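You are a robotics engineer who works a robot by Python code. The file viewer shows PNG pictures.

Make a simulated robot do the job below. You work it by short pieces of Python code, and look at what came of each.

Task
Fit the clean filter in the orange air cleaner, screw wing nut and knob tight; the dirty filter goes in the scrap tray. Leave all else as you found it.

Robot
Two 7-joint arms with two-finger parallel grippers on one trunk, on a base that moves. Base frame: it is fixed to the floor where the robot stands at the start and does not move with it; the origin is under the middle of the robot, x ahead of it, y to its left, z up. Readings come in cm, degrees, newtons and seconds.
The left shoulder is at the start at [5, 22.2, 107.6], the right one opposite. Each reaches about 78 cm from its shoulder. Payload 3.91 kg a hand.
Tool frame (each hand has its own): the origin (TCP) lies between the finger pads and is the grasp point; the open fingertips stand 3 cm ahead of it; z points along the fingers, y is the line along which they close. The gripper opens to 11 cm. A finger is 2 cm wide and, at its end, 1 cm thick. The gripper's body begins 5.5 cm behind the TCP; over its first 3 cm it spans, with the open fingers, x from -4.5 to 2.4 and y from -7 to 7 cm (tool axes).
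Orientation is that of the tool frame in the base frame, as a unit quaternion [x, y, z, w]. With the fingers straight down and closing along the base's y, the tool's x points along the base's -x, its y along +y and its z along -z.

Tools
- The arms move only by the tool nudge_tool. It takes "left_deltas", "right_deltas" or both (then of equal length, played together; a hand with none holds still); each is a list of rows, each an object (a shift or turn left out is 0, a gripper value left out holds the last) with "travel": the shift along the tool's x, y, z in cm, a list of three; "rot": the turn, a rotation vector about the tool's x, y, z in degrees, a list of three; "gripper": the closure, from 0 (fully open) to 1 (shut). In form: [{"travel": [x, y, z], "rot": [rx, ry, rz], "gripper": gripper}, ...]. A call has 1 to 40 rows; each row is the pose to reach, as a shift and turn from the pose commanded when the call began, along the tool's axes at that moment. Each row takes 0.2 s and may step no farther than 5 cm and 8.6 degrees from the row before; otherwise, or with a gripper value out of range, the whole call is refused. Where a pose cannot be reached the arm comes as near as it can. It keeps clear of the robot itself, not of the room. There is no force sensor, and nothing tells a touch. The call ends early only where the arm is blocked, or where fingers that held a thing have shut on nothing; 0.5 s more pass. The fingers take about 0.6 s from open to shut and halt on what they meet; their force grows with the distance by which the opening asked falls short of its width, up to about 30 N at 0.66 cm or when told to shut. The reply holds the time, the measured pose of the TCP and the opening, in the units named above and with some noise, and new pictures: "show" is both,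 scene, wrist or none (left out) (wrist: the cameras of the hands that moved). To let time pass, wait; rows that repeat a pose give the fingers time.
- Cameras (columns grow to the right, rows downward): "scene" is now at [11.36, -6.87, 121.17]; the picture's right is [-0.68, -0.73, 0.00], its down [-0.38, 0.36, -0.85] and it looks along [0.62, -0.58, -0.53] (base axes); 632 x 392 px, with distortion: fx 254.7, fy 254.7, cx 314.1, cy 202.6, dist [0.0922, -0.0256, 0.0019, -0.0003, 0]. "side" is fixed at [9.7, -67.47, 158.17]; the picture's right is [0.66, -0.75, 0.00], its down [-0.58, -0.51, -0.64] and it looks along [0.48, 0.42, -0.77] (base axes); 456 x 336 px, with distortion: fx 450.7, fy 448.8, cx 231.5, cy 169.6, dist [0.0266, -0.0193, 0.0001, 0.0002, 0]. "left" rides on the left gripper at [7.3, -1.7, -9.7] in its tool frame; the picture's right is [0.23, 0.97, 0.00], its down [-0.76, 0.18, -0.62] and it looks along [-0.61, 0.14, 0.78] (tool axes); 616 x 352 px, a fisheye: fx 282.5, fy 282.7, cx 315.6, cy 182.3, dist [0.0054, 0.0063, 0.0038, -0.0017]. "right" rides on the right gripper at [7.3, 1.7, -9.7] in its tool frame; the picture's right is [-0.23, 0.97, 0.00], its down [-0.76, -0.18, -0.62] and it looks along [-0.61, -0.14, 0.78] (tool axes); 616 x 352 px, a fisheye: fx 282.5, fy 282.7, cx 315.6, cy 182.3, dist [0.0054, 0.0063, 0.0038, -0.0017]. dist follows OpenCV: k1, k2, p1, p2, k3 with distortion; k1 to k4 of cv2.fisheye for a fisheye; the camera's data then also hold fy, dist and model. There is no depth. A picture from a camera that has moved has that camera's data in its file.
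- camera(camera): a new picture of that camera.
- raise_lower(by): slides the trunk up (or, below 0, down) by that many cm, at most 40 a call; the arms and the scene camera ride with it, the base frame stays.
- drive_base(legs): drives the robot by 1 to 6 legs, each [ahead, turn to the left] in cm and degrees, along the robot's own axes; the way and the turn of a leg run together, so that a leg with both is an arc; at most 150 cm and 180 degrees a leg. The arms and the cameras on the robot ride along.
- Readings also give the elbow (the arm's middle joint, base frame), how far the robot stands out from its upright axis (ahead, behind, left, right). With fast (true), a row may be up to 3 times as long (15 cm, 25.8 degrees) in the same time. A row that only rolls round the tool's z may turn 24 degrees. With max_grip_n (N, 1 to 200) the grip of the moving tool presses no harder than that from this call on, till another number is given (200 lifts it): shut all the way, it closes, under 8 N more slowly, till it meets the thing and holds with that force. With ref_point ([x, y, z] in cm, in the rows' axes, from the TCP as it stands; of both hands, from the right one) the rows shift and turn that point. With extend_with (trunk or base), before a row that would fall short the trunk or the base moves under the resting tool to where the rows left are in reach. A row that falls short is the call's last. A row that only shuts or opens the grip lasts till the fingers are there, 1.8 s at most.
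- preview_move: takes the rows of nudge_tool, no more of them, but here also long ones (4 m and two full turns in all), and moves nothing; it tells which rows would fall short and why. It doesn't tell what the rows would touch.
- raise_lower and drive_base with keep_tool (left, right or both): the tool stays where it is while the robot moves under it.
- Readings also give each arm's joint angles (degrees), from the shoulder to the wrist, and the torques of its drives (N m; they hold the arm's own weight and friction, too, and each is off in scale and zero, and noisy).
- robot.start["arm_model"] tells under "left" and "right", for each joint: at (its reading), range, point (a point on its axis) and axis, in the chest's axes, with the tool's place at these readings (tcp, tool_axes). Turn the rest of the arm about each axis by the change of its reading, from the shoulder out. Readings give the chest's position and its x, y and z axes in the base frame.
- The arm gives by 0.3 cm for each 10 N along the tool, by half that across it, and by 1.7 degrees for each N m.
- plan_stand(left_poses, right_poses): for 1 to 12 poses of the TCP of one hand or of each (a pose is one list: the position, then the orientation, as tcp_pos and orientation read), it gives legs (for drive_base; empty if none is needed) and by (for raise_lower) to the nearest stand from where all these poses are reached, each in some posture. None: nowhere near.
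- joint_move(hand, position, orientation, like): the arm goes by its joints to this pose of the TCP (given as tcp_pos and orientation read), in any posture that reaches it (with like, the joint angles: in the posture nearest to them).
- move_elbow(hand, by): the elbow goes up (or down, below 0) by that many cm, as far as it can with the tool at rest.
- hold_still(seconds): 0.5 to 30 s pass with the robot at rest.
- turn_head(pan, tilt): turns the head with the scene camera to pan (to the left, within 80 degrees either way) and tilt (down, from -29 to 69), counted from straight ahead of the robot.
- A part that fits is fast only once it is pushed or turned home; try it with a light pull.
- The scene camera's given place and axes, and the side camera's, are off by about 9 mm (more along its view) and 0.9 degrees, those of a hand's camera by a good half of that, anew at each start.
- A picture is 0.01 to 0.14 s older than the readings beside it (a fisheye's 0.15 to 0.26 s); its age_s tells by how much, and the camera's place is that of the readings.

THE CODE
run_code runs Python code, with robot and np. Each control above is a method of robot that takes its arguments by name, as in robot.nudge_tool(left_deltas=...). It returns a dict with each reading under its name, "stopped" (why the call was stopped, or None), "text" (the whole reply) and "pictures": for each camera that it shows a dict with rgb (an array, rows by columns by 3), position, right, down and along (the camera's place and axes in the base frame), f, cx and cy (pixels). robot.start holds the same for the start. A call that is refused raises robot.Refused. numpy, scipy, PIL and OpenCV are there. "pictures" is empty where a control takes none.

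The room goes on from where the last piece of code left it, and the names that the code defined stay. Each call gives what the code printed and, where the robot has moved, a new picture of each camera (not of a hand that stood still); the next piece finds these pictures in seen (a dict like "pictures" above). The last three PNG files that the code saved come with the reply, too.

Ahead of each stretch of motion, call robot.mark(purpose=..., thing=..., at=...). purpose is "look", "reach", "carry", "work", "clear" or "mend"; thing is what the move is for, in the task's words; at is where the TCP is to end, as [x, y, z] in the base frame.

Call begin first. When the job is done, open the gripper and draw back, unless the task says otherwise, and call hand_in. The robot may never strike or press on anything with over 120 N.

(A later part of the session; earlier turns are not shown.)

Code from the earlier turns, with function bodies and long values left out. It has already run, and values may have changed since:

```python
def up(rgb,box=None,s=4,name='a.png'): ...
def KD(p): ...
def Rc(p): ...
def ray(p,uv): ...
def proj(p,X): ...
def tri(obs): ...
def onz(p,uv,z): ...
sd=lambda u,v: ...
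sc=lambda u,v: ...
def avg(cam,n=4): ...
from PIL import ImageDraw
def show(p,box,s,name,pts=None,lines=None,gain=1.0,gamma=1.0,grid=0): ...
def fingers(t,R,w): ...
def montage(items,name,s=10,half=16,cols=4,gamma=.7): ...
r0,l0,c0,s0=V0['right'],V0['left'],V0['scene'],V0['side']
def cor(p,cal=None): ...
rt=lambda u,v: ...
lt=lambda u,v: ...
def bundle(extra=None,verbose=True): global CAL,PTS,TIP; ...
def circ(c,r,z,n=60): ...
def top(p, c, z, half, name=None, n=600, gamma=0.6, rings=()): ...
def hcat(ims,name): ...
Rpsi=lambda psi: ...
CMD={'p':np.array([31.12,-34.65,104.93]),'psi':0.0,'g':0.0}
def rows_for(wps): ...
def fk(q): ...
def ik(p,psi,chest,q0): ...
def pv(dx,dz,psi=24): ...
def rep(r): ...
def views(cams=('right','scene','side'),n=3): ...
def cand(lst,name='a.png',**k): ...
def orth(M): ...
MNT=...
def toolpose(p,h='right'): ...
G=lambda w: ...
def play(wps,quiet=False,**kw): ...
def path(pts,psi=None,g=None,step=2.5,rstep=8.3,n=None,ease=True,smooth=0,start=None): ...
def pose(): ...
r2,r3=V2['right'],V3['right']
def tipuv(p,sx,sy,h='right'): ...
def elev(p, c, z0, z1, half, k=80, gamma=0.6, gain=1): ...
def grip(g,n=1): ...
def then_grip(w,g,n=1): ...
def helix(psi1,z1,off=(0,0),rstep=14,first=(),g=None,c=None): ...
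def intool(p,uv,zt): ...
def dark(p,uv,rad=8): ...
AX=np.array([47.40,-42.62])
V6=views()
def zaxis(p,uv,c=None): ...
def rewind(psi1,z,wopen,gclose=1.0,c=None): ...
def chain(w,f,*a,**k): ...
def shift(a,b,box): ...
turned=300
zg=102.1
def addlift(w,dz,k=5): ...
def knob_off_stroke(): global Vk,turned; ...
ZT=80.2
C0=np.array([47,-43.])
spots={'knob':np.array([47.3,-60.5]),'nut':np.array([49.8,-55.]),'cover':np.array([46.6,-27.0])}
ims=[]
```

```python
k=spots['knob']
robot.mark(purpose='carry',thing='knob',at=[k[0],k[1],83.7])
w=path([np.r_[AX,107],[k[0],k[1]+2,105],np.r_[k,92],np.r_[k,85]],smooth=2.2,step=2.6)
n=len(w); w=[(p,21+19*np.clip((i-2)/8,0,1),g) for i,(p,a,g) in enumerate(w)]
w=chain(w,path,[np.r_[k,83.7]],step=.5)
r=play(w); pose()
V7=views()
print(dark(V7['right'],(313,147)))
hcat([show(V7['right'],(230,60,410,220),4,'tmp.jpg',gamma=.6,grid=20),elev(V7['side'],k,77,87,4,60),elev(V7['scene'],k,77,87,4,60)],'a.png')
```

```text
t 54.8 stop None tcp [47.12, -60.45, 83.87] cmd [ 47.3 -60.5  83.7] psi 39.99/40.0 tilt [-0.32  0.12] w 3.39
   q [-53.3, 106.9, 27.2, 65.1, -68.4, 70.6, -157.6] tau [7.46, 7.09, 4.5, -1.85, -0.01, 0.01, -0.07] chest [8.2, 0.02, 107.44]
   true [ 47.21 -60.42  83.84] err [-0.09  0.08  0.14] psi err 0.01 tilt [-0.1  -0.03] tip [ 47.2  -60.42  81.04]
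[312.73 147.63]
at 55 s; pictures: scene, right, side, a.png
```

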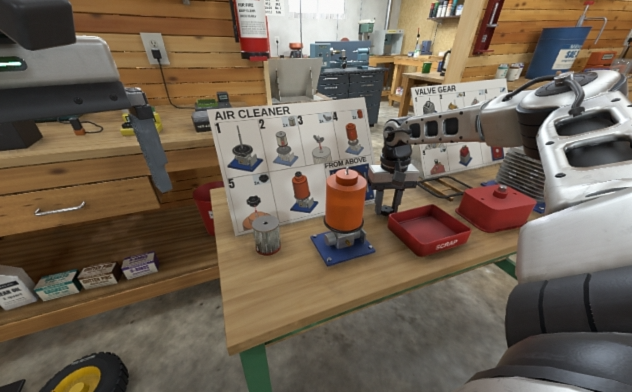

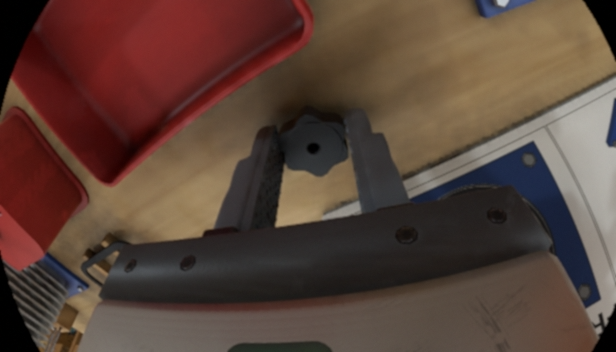

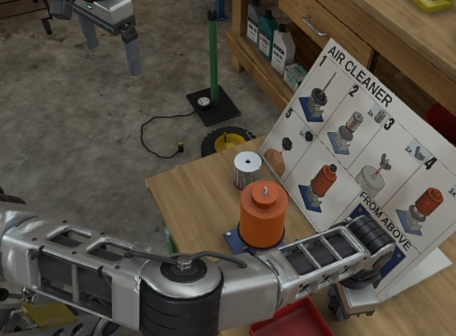

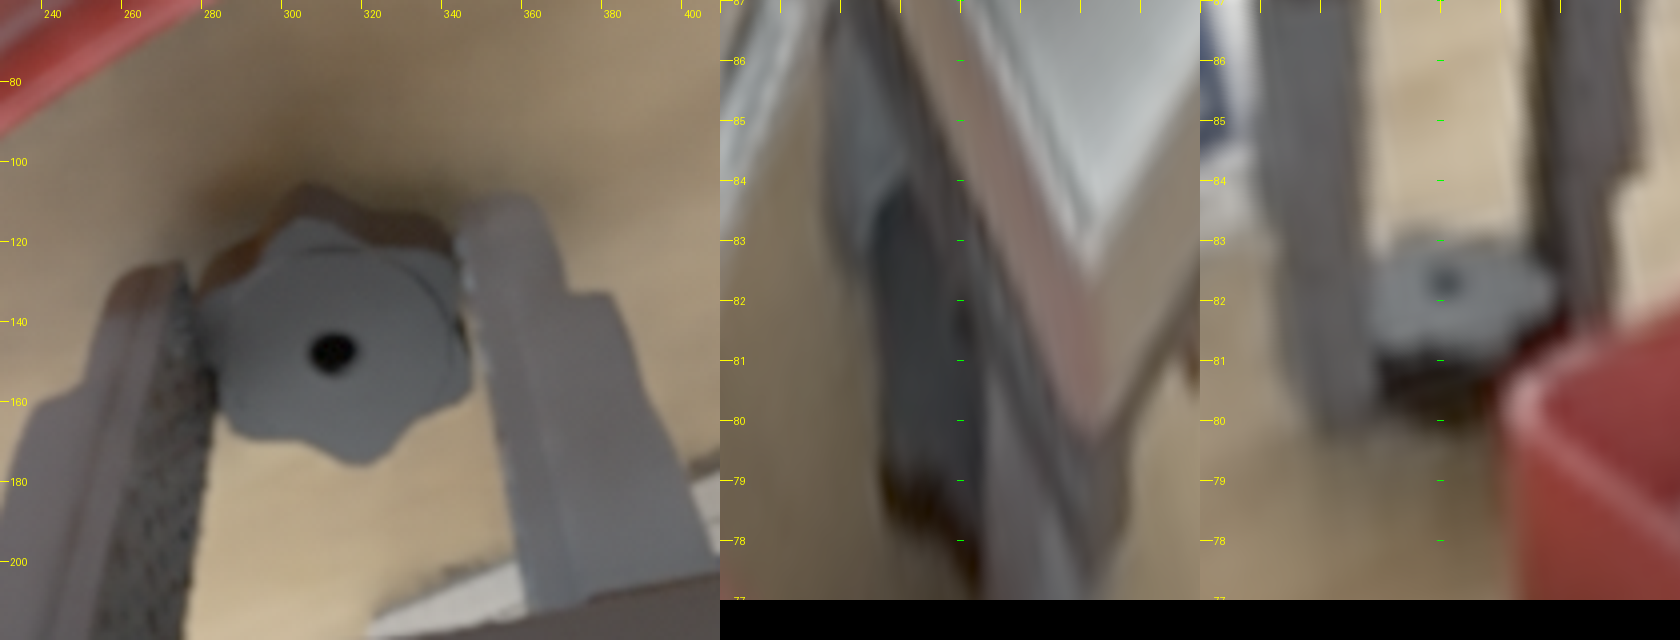

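```python
KNOB_SET=dict(p=CMD['p'].copy(),psi=CMD['psi'])
robot.mark(purpose='clear',thing='knob',at=[k[0],k[1],88])
w=grip(G(3.5))+grip(G(4.8)); w=chain(w,path,[np.r_[k,88]],step=1.5)
r=play(w); V8=views()
robot.mark(purpose='reach',thing='orange air cleaner cover',at=[AX[0],AX[1],96.6])
w=path([np.r_[k,96],[k[0],k[1]+3,106.5],np.r_[AX,105]],smooth=4,step=3,g=G(10.2))
r=play(w); pose()
V9=views()
hcat([show(V8['right'],(230,30,410,190),4,'tmp.jpg',gamma=.6,grid=20),show(V9['right'],(230,30,410,190),4,'tmp.jpg',gamma=.8,grid=20)],'a.png')
hcat([elev(V7['scene'],AX,94,104,4,60),elev(V7['side'],AX,94,104,4,60),top(V9['right'],AX,98.55,3,rings=(2.15,.4),gamma=.9)],'b.png')
```

```text
t 56.7 stop None tcp [47.24, -60.49, 88.17] cmd [ 47.3 -60.5  88. ] psi 39.99/40.0 tilt [-0.32  0.12] w 4.78
   q [-44.8, 106.2, 26.6, 65.9, -71.3, 77.7, -156.7] tau [6.66, 9.07, 5.04, -1.91, 0.04, 0.15, -0.01] chest [8.2, 0.01, 107.44]
t 59.7 stop None tcp [47.46, -42.43, 105.15] cmd [ 47.4  -42.62 105.  ] psi 39.99/40.0 tilt [-0.25 -0.03] w 10.19
   q [-21.9, 115.3, 33.1, 92.9, -66.0, 97.5, -123.7] tau [6.45, 8.44, 5.38, -2.41, 0.05, 0.08, -0.07] chest [8.2, 0.01, 107.49]
   true [ 47.32 -42.33 105.29] err [-0.08  0.29  0.29] psi err -0.03 tilt [-0.21 -0.09] tip [ 47.31 -42.34 102.49]
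at 60 s; pictures: scene, right, side, a.png, b.png
```

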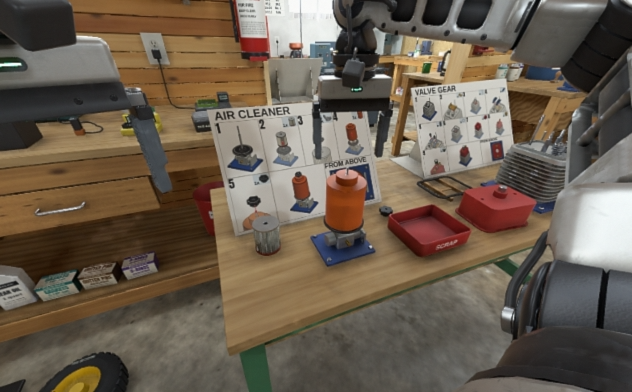

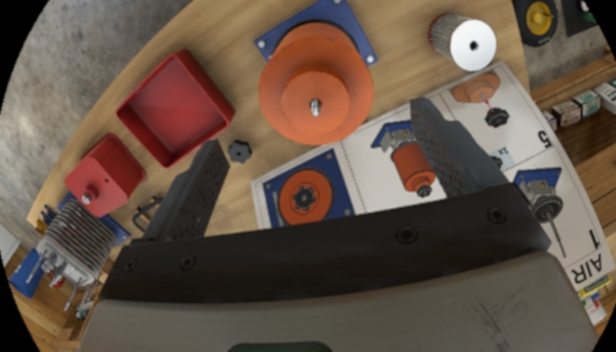

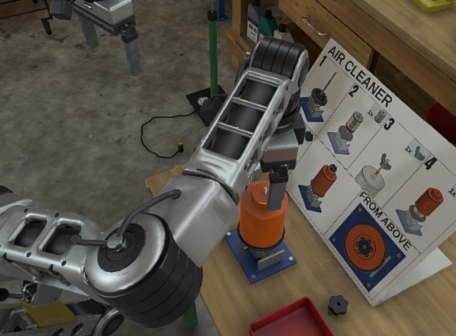

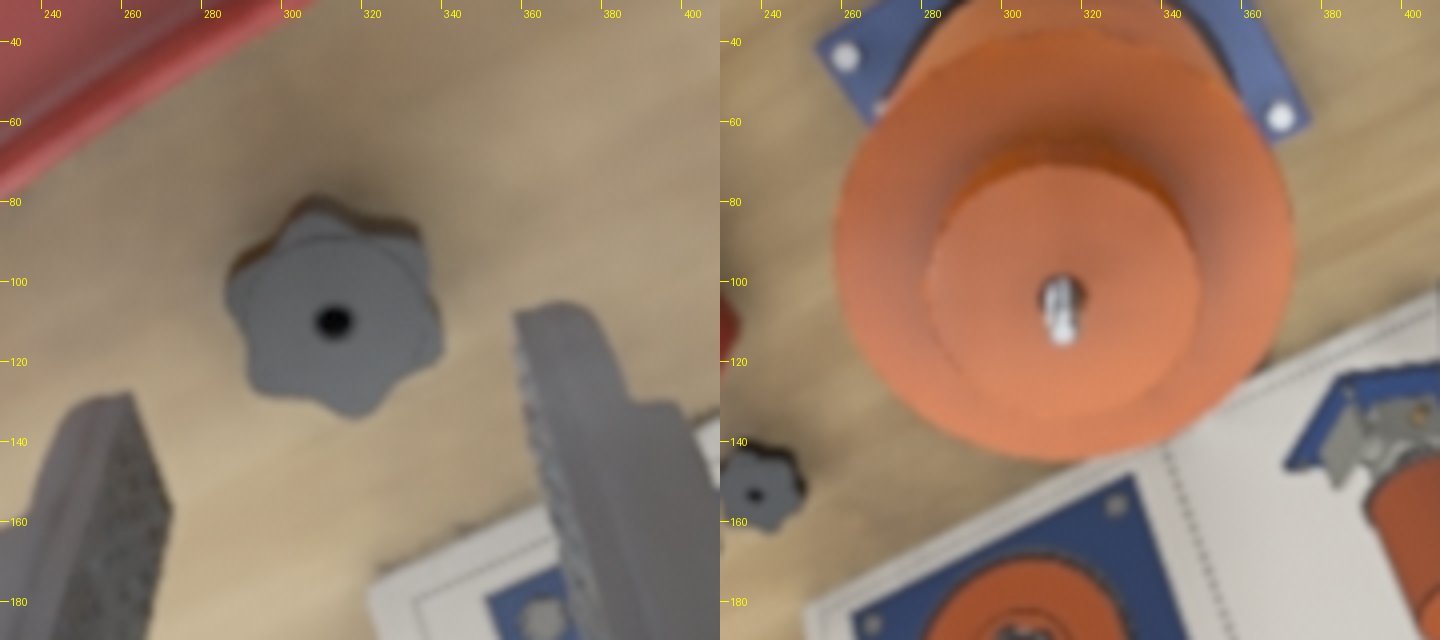

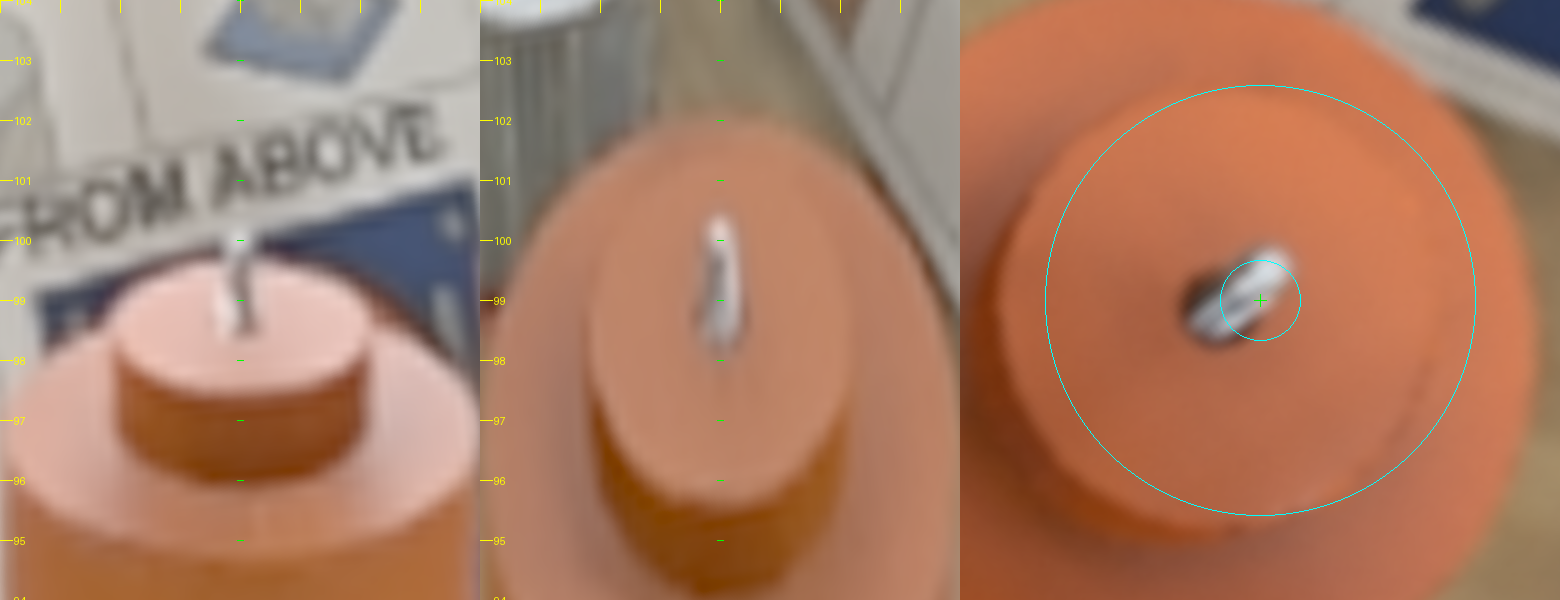

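```python
def atcmd(p,pos=None,psi=None):
    pos=CMD['p'] if pos is None else np.array(pos); R=Rpsi(CMD['psi'] if psi is None else psi)
    q=dict(p); q['position']=pos+R@MNT['right'][0]; q['right'],q['down'],q['along']=(R@MNT['right'][1]).T
    q['right_t'],q['right_R']=pos.copy(),R
    return q
r9=atcmd(V9['right']); r8=atcmd(V8['right'],np.r_[k,88],40)
print('cover hole',onz(cor(r9),(315.3,103.8),98.5),'stud tip',onz(cor(r9),(315.4,112.6),100.05))
print('knob',onz(cor(r8),dark(r8,(313,110)),82.2),onz(cor(r9),dark(r9,(238.5,153.5),3),82.2))
r2c=atcmd(r2,[45.2,-40.3,106.5],144); r3c=atcmd(r3,[47.58,-42.73,104.6],324)
print(tri([(cor(r2c),(363.9,92.3)),(cor(r3c),(314.7,121.4))]))
AX=np.array([47.41,-42.65])
w=path([np.r_[AX,96.8]],step=1.6,g=G(10.2)); w=then_grip(w,G(10.2)); w=then_grip(w,1.0)
r=play(w); pose()
V10=views(); r10=atcmd(V10['right'])
show(r10,(170,30,470,250),4,'a.png',gamma=.8,grid=20,lines=[proj(cor(r10),L) for L in (circ(AX,2.15,98.5),circ(AX,4,96.9),circ(AX,.37,98.5))])
```

```text
cover hole [ 47.36 -42.4   98.5 ] stud tip [ 47.31 -42.33 100.05]
knob [ 47.23 -60.46  82.2 ] [ 47.17 -60.15  82.2 ]
(array([ 47.49, -42.67, 100.36]), [array([ 0.4, -0. ]), array([ 0.4, -0.1])])
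t 62.7 stop None tcp [47.53, -42.66, 96.76] cmd [ 47.41 -42.65  96.8 ] psi 39.99/40.0 tilt [-0.32  0.12] w 7.93
   q [-26.7, 110.2, 28.1, 99.5, -72.2, 87.2, -121.8] tau [7.16, 7.94, 5.86, -1.42, -0.02, 0.08, -0.04] chest [8.2, 0.01, 107.49]
   true [ 47.52 -42.66  96.87] err [ 0.11 -0.01  0.07] psi err -0.03 tilt [-0.14 -0.02] tip [ 47.51 -42.66  94.07]
at 63 s; pictures: scene, right, side, a.png
```

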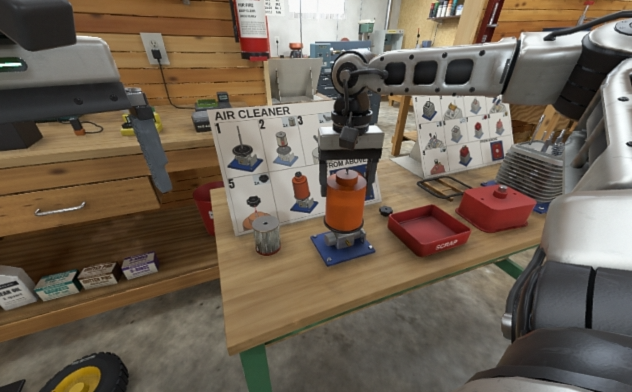

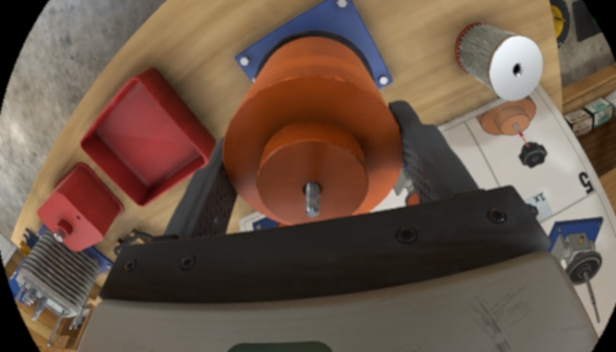

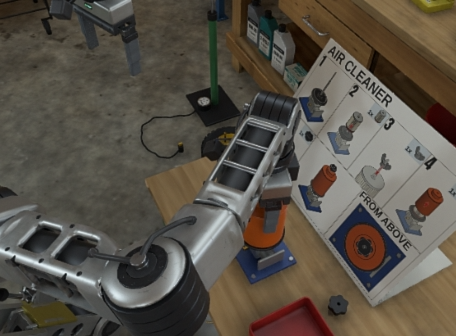

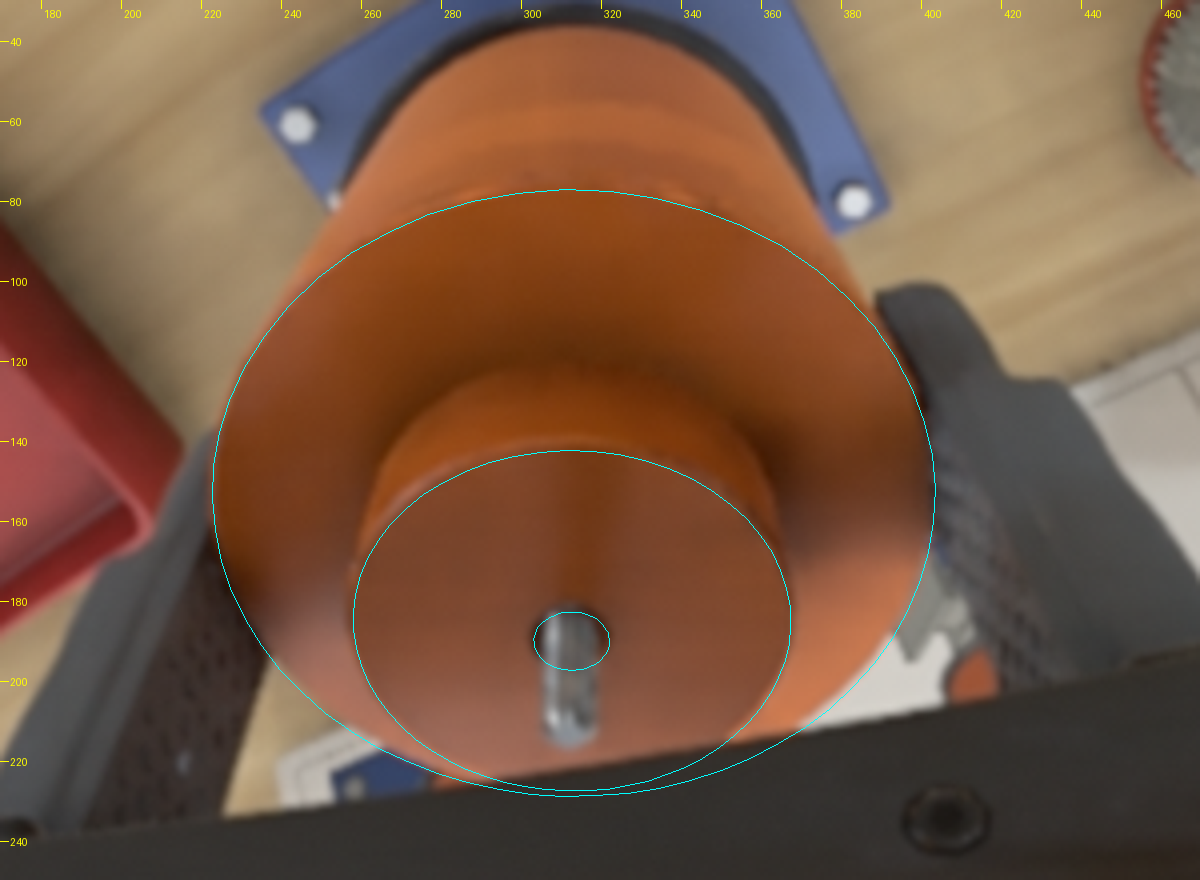

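```python
cv_=spots['cover']
robot.mark(purpose='carry',thing='orange air cleaner cover',at=[cv_[0],cv_[1],90.2])
w=path([np.r_[AX,98]],step=.6,ease=False); w=chain(w,path,[np.r_[AX,112]],step=1.8)
r=play(w); pose()
V11=views()
hcat([elev(V11['scene'],AX,82,116,6,30),elev(V11['side'],AX,82,116,6,30),elev(V10['scene'],AX,82,116,6,30)],'a.png')
```

```text
t 65.7 stop None tcp [47.37, -42.51, 112.06] cmd [ 47.41 -42.65 112.  ] psi 39.99/40.0 tilt [-0.32  0.12] w 7.93
   q [-19.5, 121.9, 36.1, 83.6, -60.7, 105.1, -127.3] tau [7.27, 8.2, 5.18, -2.4, -0.03, 0.08, -0.02] chest [8.2, 0.0, 107.43]
   true [ 47.32 -42.5  112.05] err [-0.09  0.15  0.05] psi err 0.00 tilt [-0.17 -0.01] tip [ 47.31 -42.5  109.25]
at 66 s; pictures: scene, right, side, a.png
```

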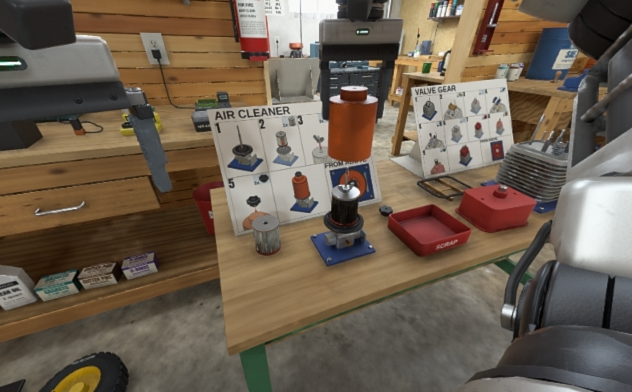

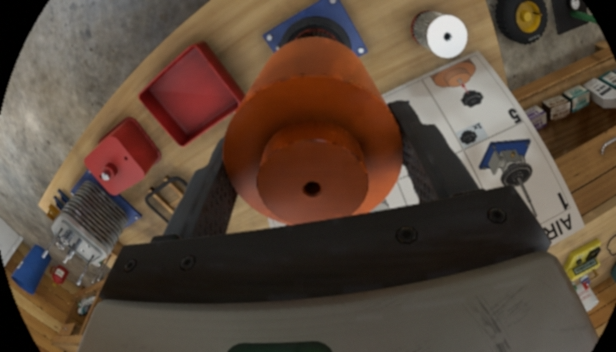

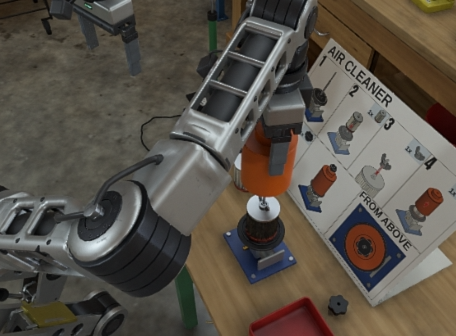

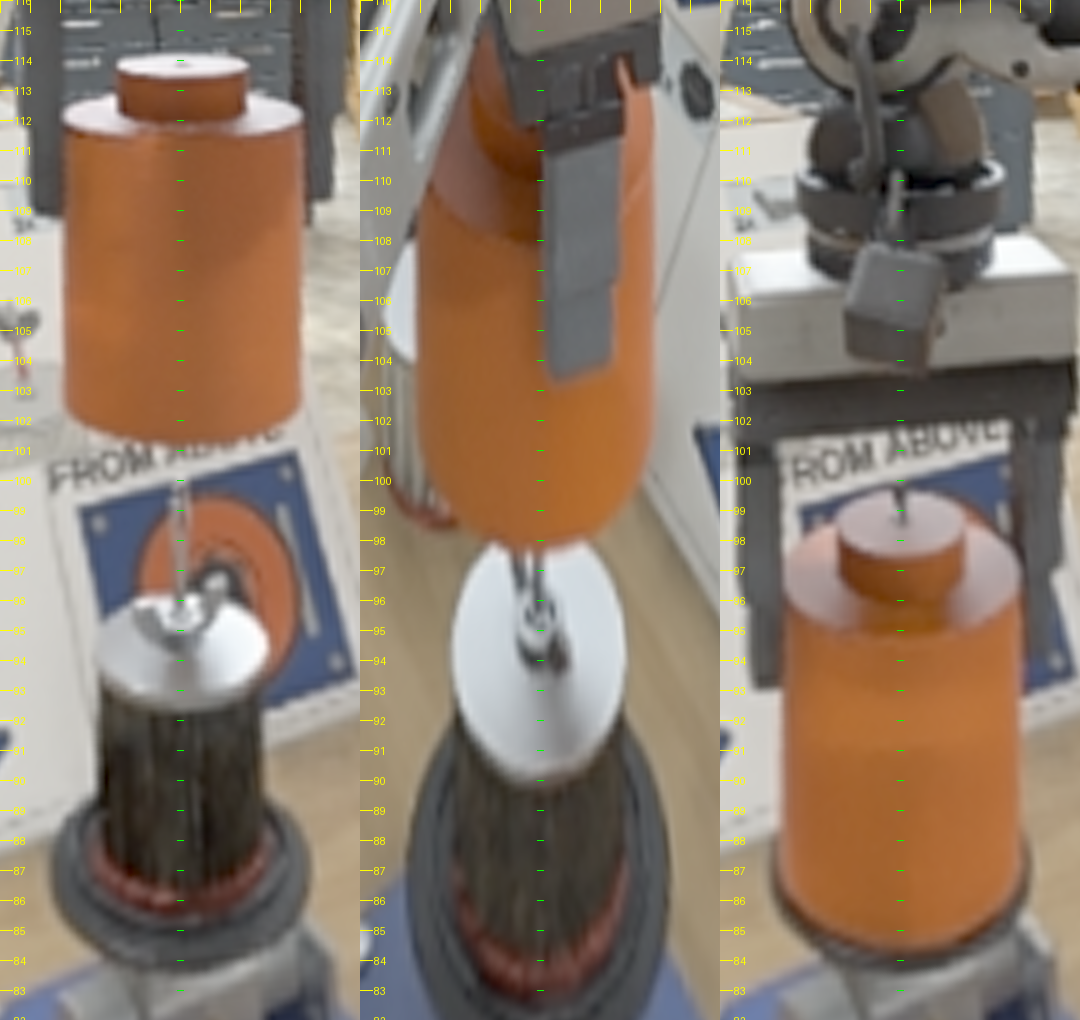

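```python
w=path([np.r_[cv_,112],np.r_[cv_,90.6]],smooth=7,step=2.5)
w=chain(w,path,[np.r_[cv_,89.1]],step=.5)
r=play(w); pose()
V12=views()
print(dark(V11['right'],(312,188),12),dark(V12['right'],(312,188),12))
hcat([elev(V12['scene'],cv_,76,94,6,40),elev(V12['scene'],AX,91,101,4,72),elev(V12['side'],AX,91,101,4,72)],'a.png')
```

```text
t 70.3 stop None tcp [46.72, -26.93, 89.46] cmd [ 46.6 -27.   89.1] psi 39.99/40.0 tilt [-0.32  0.12] w 7.93
   q [-42.6, 129.4, 31.8, 117.0, -70.6, 62.9, -93.3] tau [7.38, 4.15, 4.2, -1.38, -0.24, -0.25, 0.06] chest [8.19, 0.01, 107.43]
   true [ 46.61 -26.95  89.41] err [0.01 0.05 0.31] psi err 0.02 tilt [-0.18  0.04] tip [ 46.61 -26.94  86.61]
[311.52 187.85] [311.61 186.85]
at 70 s; pictures: scene, right, side, a.png
```

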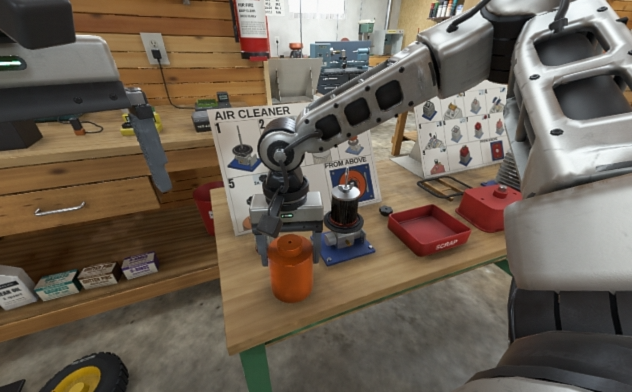

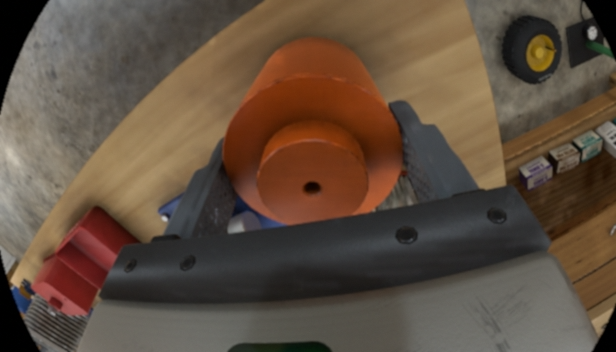

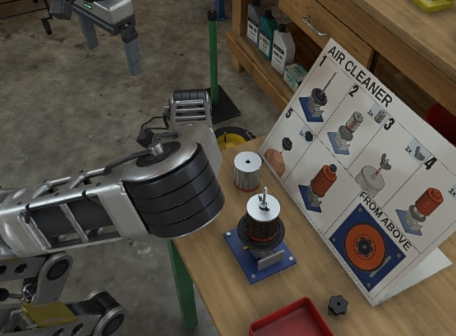

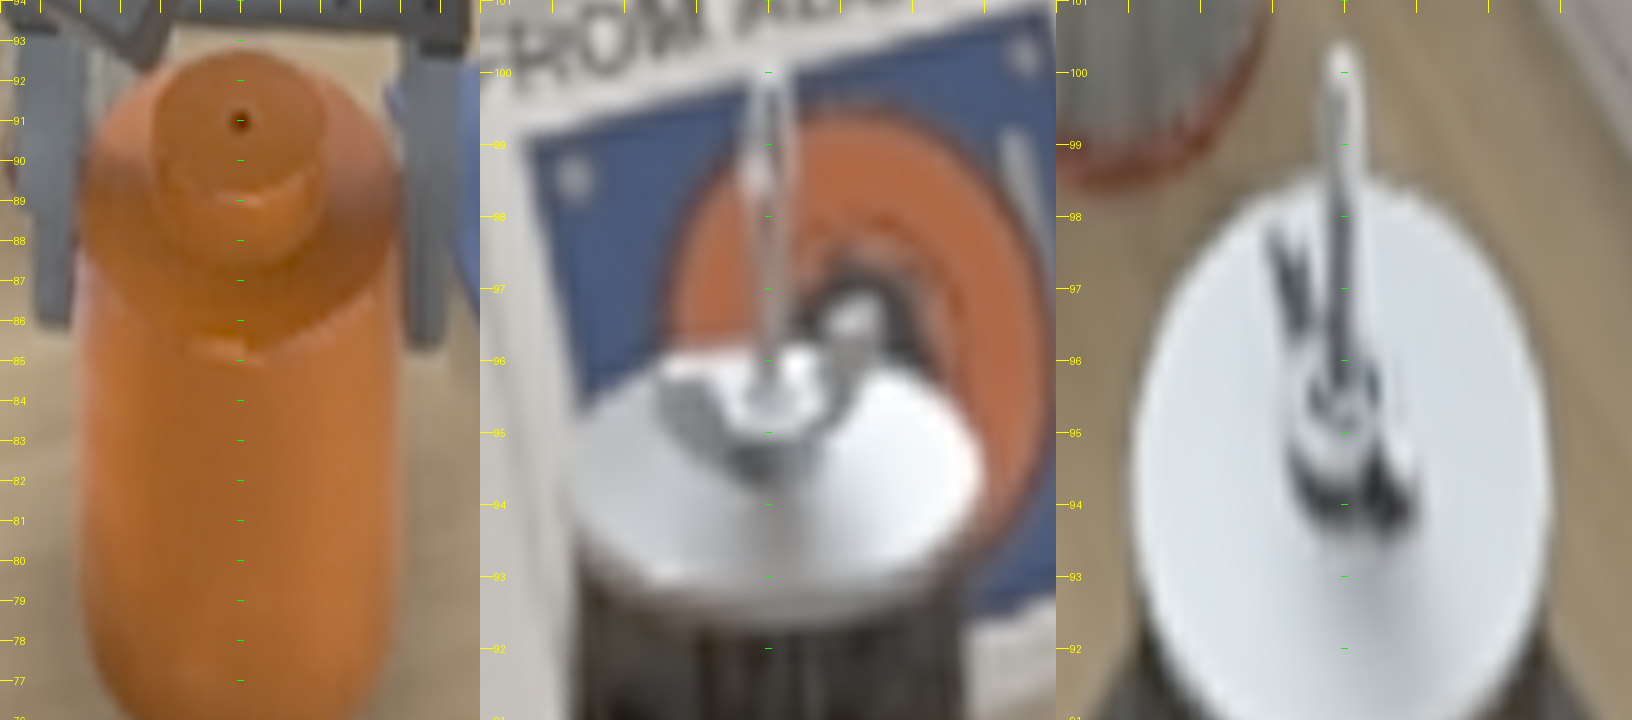

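```python
COVER_SET=dict(p=np.r_[cv_,89.4],psi=40)
robot.mark(purpose='clear',thing='orange air cleaner cover',at=[cv_[0],cv_[1],97])
w=[(np.r_[cv_,89.3],40,G(8.0)),(np.r_[cv_,89.3],40,G(10.0))]; w=chain(w,path,[np.r_[cv_,97]],step=2)
r=play(w); V13=views(('right',)); r13=atcmd(V13['right'])
robot.mark(purpose='reach',thing='wing nut',at=[AX[0],AX[1],97.8])
w=path([[cv_[0],cv_[1]-4,105.5],np.r_[AX,104.3]],psi=294,g=G(3.6),smooth=4,n=14)
r=play(w); pose()
V14=views(); r14=atcmd(V14['right'])
hcat([show(r14,(260,40,370,140),7,'tmp.jpg',gamma=1,grid=10),top(r14,AX,96.2,3,rings=(1.6,),gamma=1)],'a.png')
```

```text
t 72.3 stop None tcp [46.71, -26.88, 97.15] cmd [ 46.6 -27.   97. ] psi 39.99/40.0 tilt [-0.22  0.08] w 10.03
   q [-32.7, 128.9, 35.4, 114.7, -61.6, 74.1, -97.1] tau [7.47, 4.78, 4.88, -2.41, 0.04, 0.19, -0.05] chest [8.19, 0.01, 107.43]
Traceback (most recent call last):
  File "code27", line 8, in <module>
    r=play(w); pose()
  File "code11", line 18, in play
    r=robot.nudge_tool(right_deltas=rows_for(wps),**kw)
Refused: row 2 steps farther than a row can; nothing moved
at 72 s; pictures: scene, right, side
```

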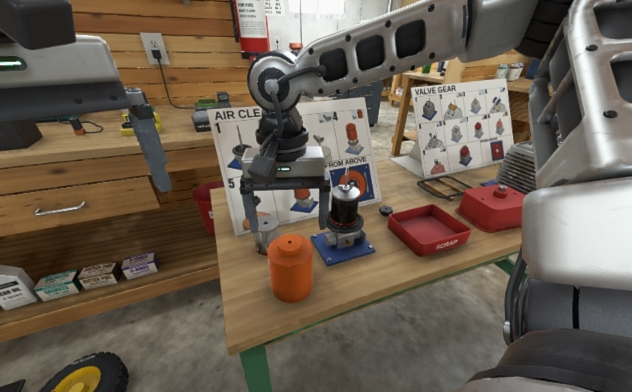

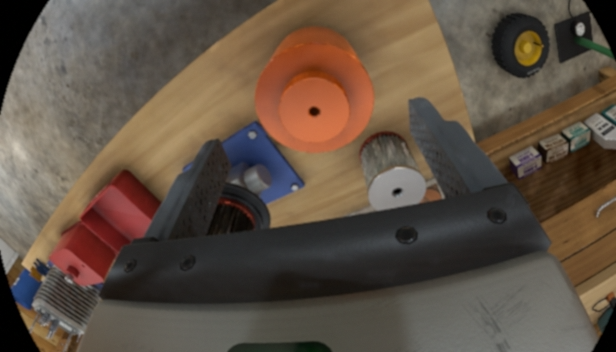

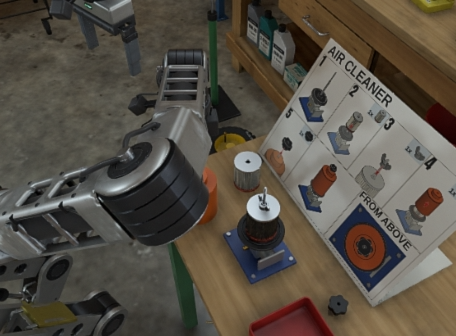

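```python
w=path([[cv_[0],cv_[1]-4,105.5],np.r_[AX,104.3]],psi=294,g=G(3.6),smooth=4)
r=play(w); pose()
V14=views(); r14=atcmd(V14['right'])
hcat([show(r14,(260,40,370,140),7,'tmp.jpg',gamma=1,grid=10),top(r14,AX,96.2,3,rings=(1.6,),gamma=1)],'a.png')
```

```text
t 79.2 stop None tcp [47.44, -42.69, 104.53] cmd [ 47.41 -42.65 104.3 ] psi 294.08/294.0 tilt [0.1  0.06] w 3.63
   q [-10.8, 133.4, 3.8, 93.7, -47.4, 79.3, 119.3] tau [6.18, 7.75, 4.29, -3.15, -0.13, 0.09, -0.05] chest [8.07, -0.01, 107.69]
   true [ 47.41 -42.63 104.53] err [0.   0.02 0.23] psi err -0.08 tilt [0.12 0.01] tip [ 47.42 -42.63 101.73]
at 79 s; pictures: scene, right, side, a.png
```

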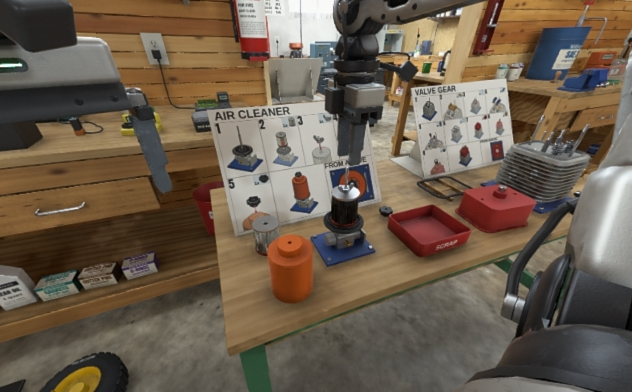

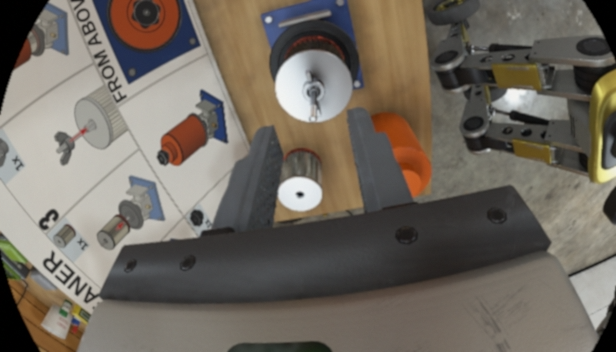

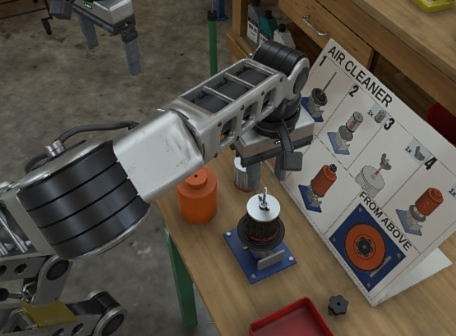

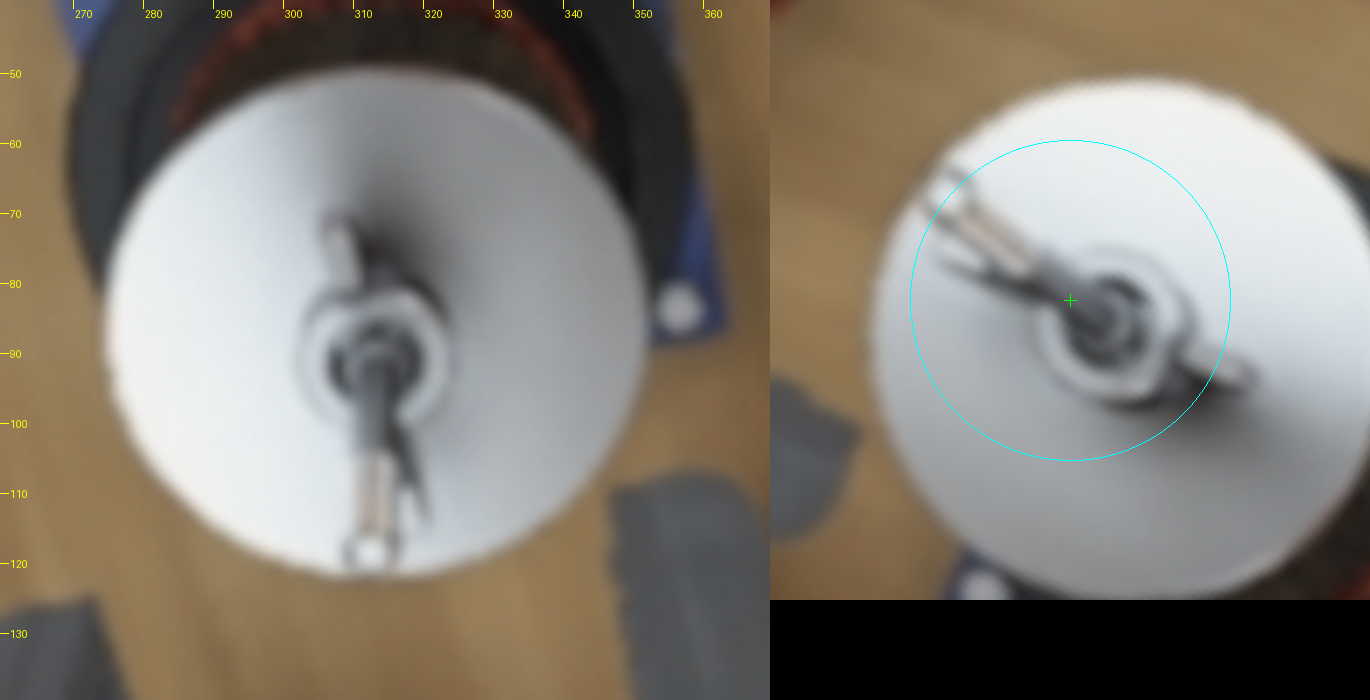

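```python
print(zaxis(r14,(313.3,85.5),AX),zaxis(r14,(312.5,118),AX),zaxis(r14,(313.3,91.3),AX))
w=path([np.r_[AX,98.6]],step=1.5,g=G(3.6)); w=chain(w,path,[np.r_[AX,97.72]],step=.45,ease=False); w=then_grip(w,G(3.6)); w=then_grip(w,1.0)
r=play(w); pose()
V15=views(); r15=atcmd(V15['right'])
def trio(V,z0=91,z1=101,c=None,box=(250,70,380,200),gamma=.8):
    c=AX if c is None else c
    hcat([show(V['right'],box,5,'tmp.jpg',gamma=gamma,grid=20)]+[elev(V[n],c,z0,z1,3.5,65,gamma=gamma) for n in('scene','side') if n in V],'a.png')
trio(V15)
```

```text
[ 47.46 -42.69  93.6 ] [ 47.46 -42.69  99.5 ] [ 47.45 -42.68  94.92]
t 81.5 stop None tcp [47.41, -42.63, 97.77] cmd [ 47.41 -42.65  97.72] psi 293.92/294.0 tilt [0.1  0.06] w 1.41
   q [-15.0, 130.4, 0.5, 99.5, -52.1, 69.2, 121.9] tau [6.83, 8.01, 4.14, -2.44, 0.2, 0.59, -0.07] chest [8.09, 0.01, 107.68]
   true [ 47.29 -42.45  97.8 ] err [-0.12  0.2   0.08] psi err -0.08 tilt [ 0.16 -0.01] tip [ 47.3  -42.45  95.  ]
at 82 s; pictures: scene, right, side, a.png
```

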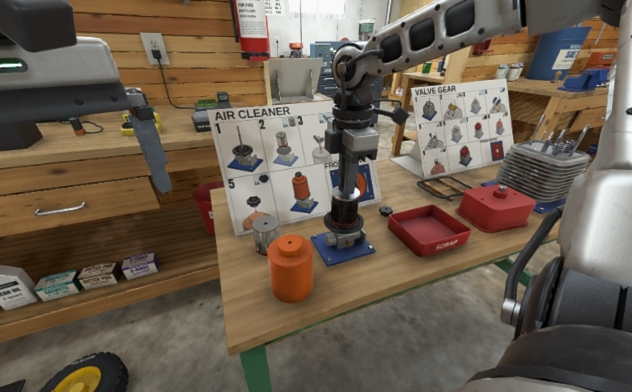

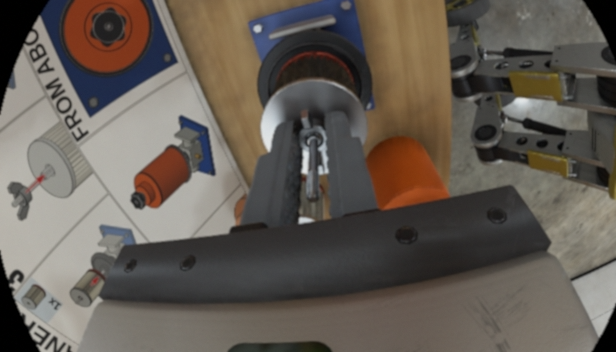

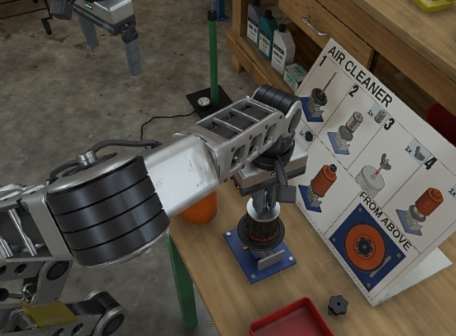

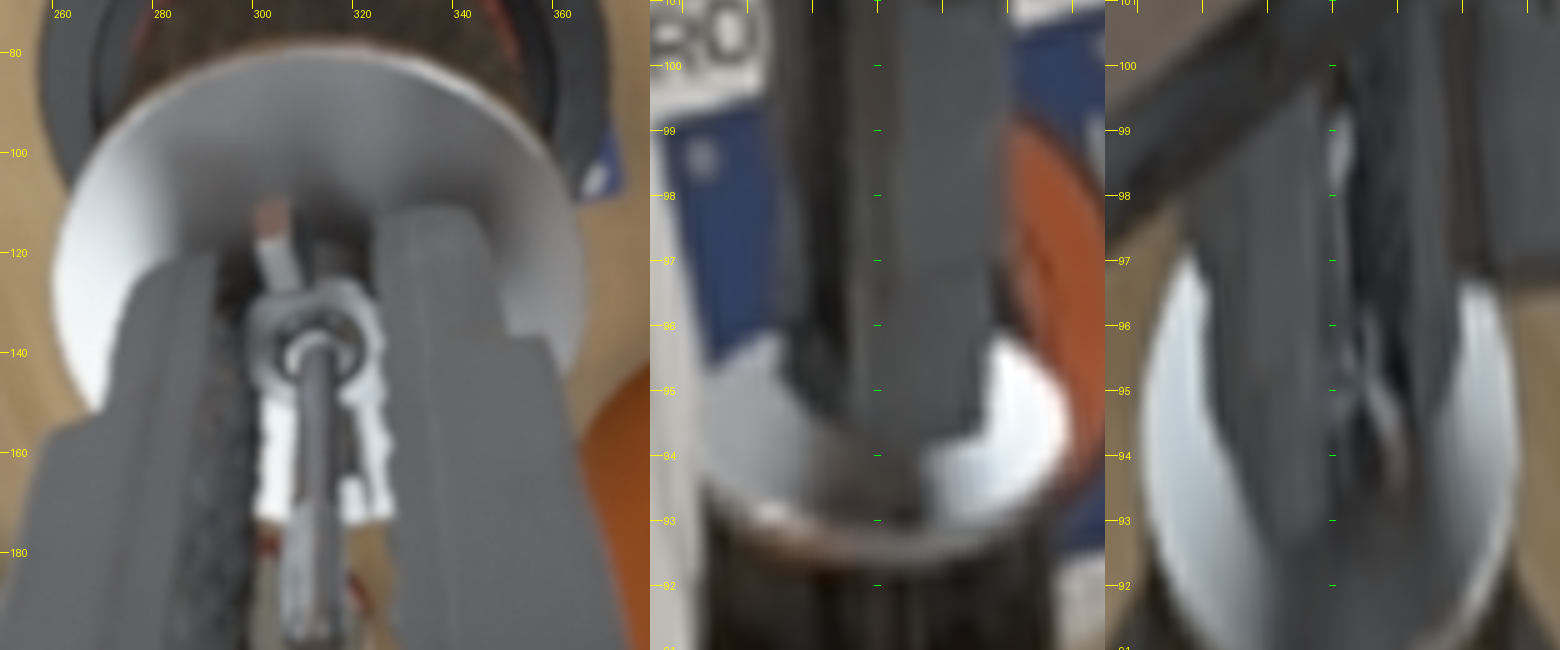

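```python
robot.mark(purpose='work',thing='wing nut',at=[AX[0],AX[1],98.2])
r=play([(np.r_[AX,97.74],292.5,None),(np.r_[AX,97.76],290,None)])
r=play(helix(24,97.95,first=(4,10,20),rstep=18)); pose()
V16=views(); trio(V16); nturn=270
```

```text
t 82.2 stop None tcp [47.41, -42.65, 97.77] cmd [ 47.41 -42.65  97.76] psi 290.68/290.0 tilt [ 0.32 -0.06] w 1.41
   q [-14.9, 130.0, 0.9, 99.6, -52.6, 69.6, 119.0] tau [7.31, 7.74, 5.35, -2.51, 0.12, 0.59, -0.27] chest [8.1, -0.01, 107.67]
t 86.3 stop None tcp [47.45, -42.58, 97.87] cmd [ 47.41 -42.65  97.95] psi 23.90/24.0 tilt [ 0.2  -0.16] w 1.49
   q [-25.8, 110.2, 29.1, 99.4, -72.0, 88.8, -137.7] tau [7.38, 8.94, 6.2, -2.38, -0.13, 0.15, -0.03] chest [8.17, -0.04, 107.49]
   true [ 47.42 -42.67  98.07] err [ 0.01 -0.02  0.12] psi err -0.14 tilt [ 0.22 -0.04] tip [ 47.43 -42.67  95.27]
at 86 s; pictures: scene, right, side, a.png
```

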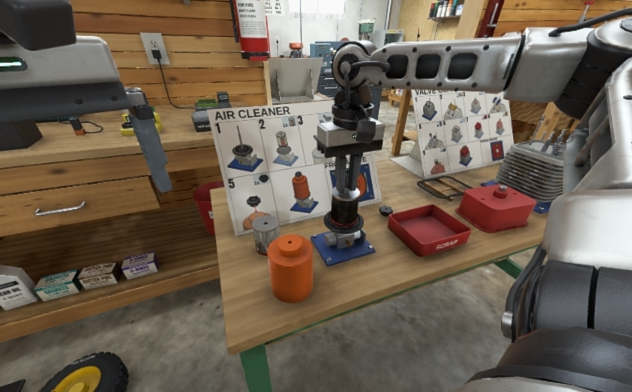

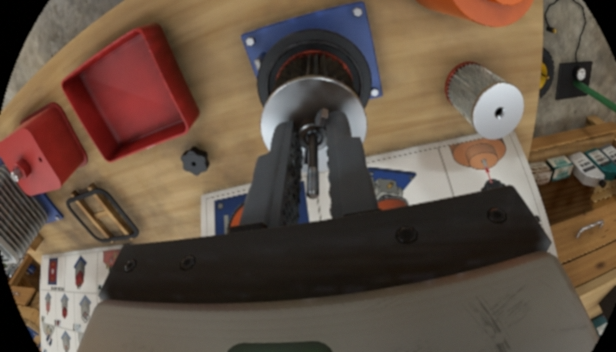

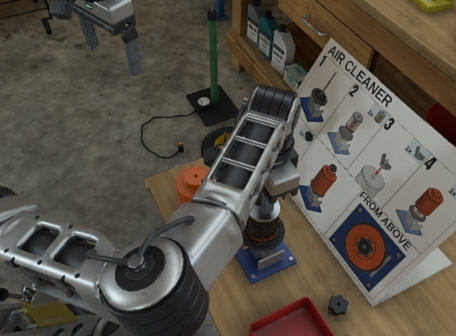

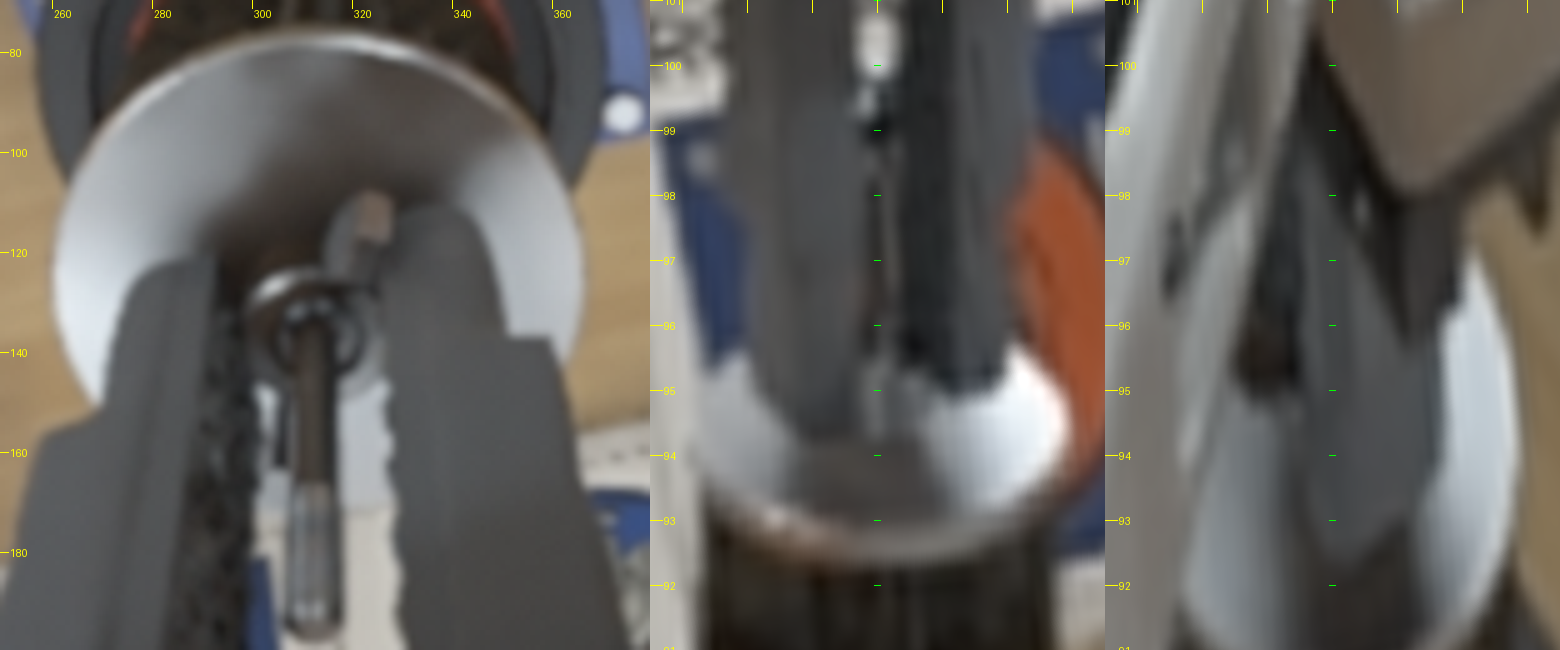

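```python
def wing(p,uvw,uvh,zw=1.65,zh=2.4):
    a=intool(p,uvw,zw)-intool(p,uvh,zh); return np.degrees(np.arctan2(a[1],a[0])),a
print(wing(V15['right'],(304,114),(312.5,140)),wing(V16['right'],(324.5,113.5),(312.5,137),1.85,2.6))
def tooltop(p,zt,half=2.5,n=500,gamma=.8,rings=(.73,1.65)):
    q=atcmd(p,[0,0,0],180); return top(q,np.zeros(2),-zt,half,n=n,gamma=gamma,rings=rings)
nturn=236
def nut_off(a0,a1=4,lift=.35):
    global nturn,Vn
    z=97.72+nturn/3600.
    w=rewind(a0,z,4.6); w=chain(w,lambda:addlift(helix(a1,z+(a0-a1)/3600+.1,rstep=20),lift))
    r=play(w); nturn+=a0-a1; pose()
    Vn=views(('right','scene')); print('turned',nturn)
    hcat([show(Vn['right'],(250,70,380,200),5,'tmp.jpg',gamma=.8,grid=20),tooltop(Vn['right'],1.9),elev(Vn['scene'],AX,91,101,3.5,65,gamma=.8)],'a.png')
nut_off(238,lift=0)
```

```text
(np.float64(1.1551130380920143), array([ 1.84,  0.04, -0.75])) (np.float64(31.58114161017644), array([ 1.51,  0.93, -0.75]))
t 92.7 stop None tcp [47.51, -42.54, 97.95] cmd [ 47.41 -42.65  97.95] psi 3.67/4.0 tilt [0.35 0.1 ] w 1.4
   q [-27.6, 108.6, 32.3, 99.5, -73.3, 90.3, -157.4] tau [7.4, 7.74, 5.41, -1.71, -0.48, 0.92, -0.1] chest [8.2, -0.02, 107.51]
   true [ 47.4  -42.64  97.96] err [-0.01  0.01  0.01] psi err -0.30 tilt [0.34 0.08] tip [ 47.42 -42.64  95.16]
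turned 470
at 93 s; pictures: scene, right, side, a.png
```

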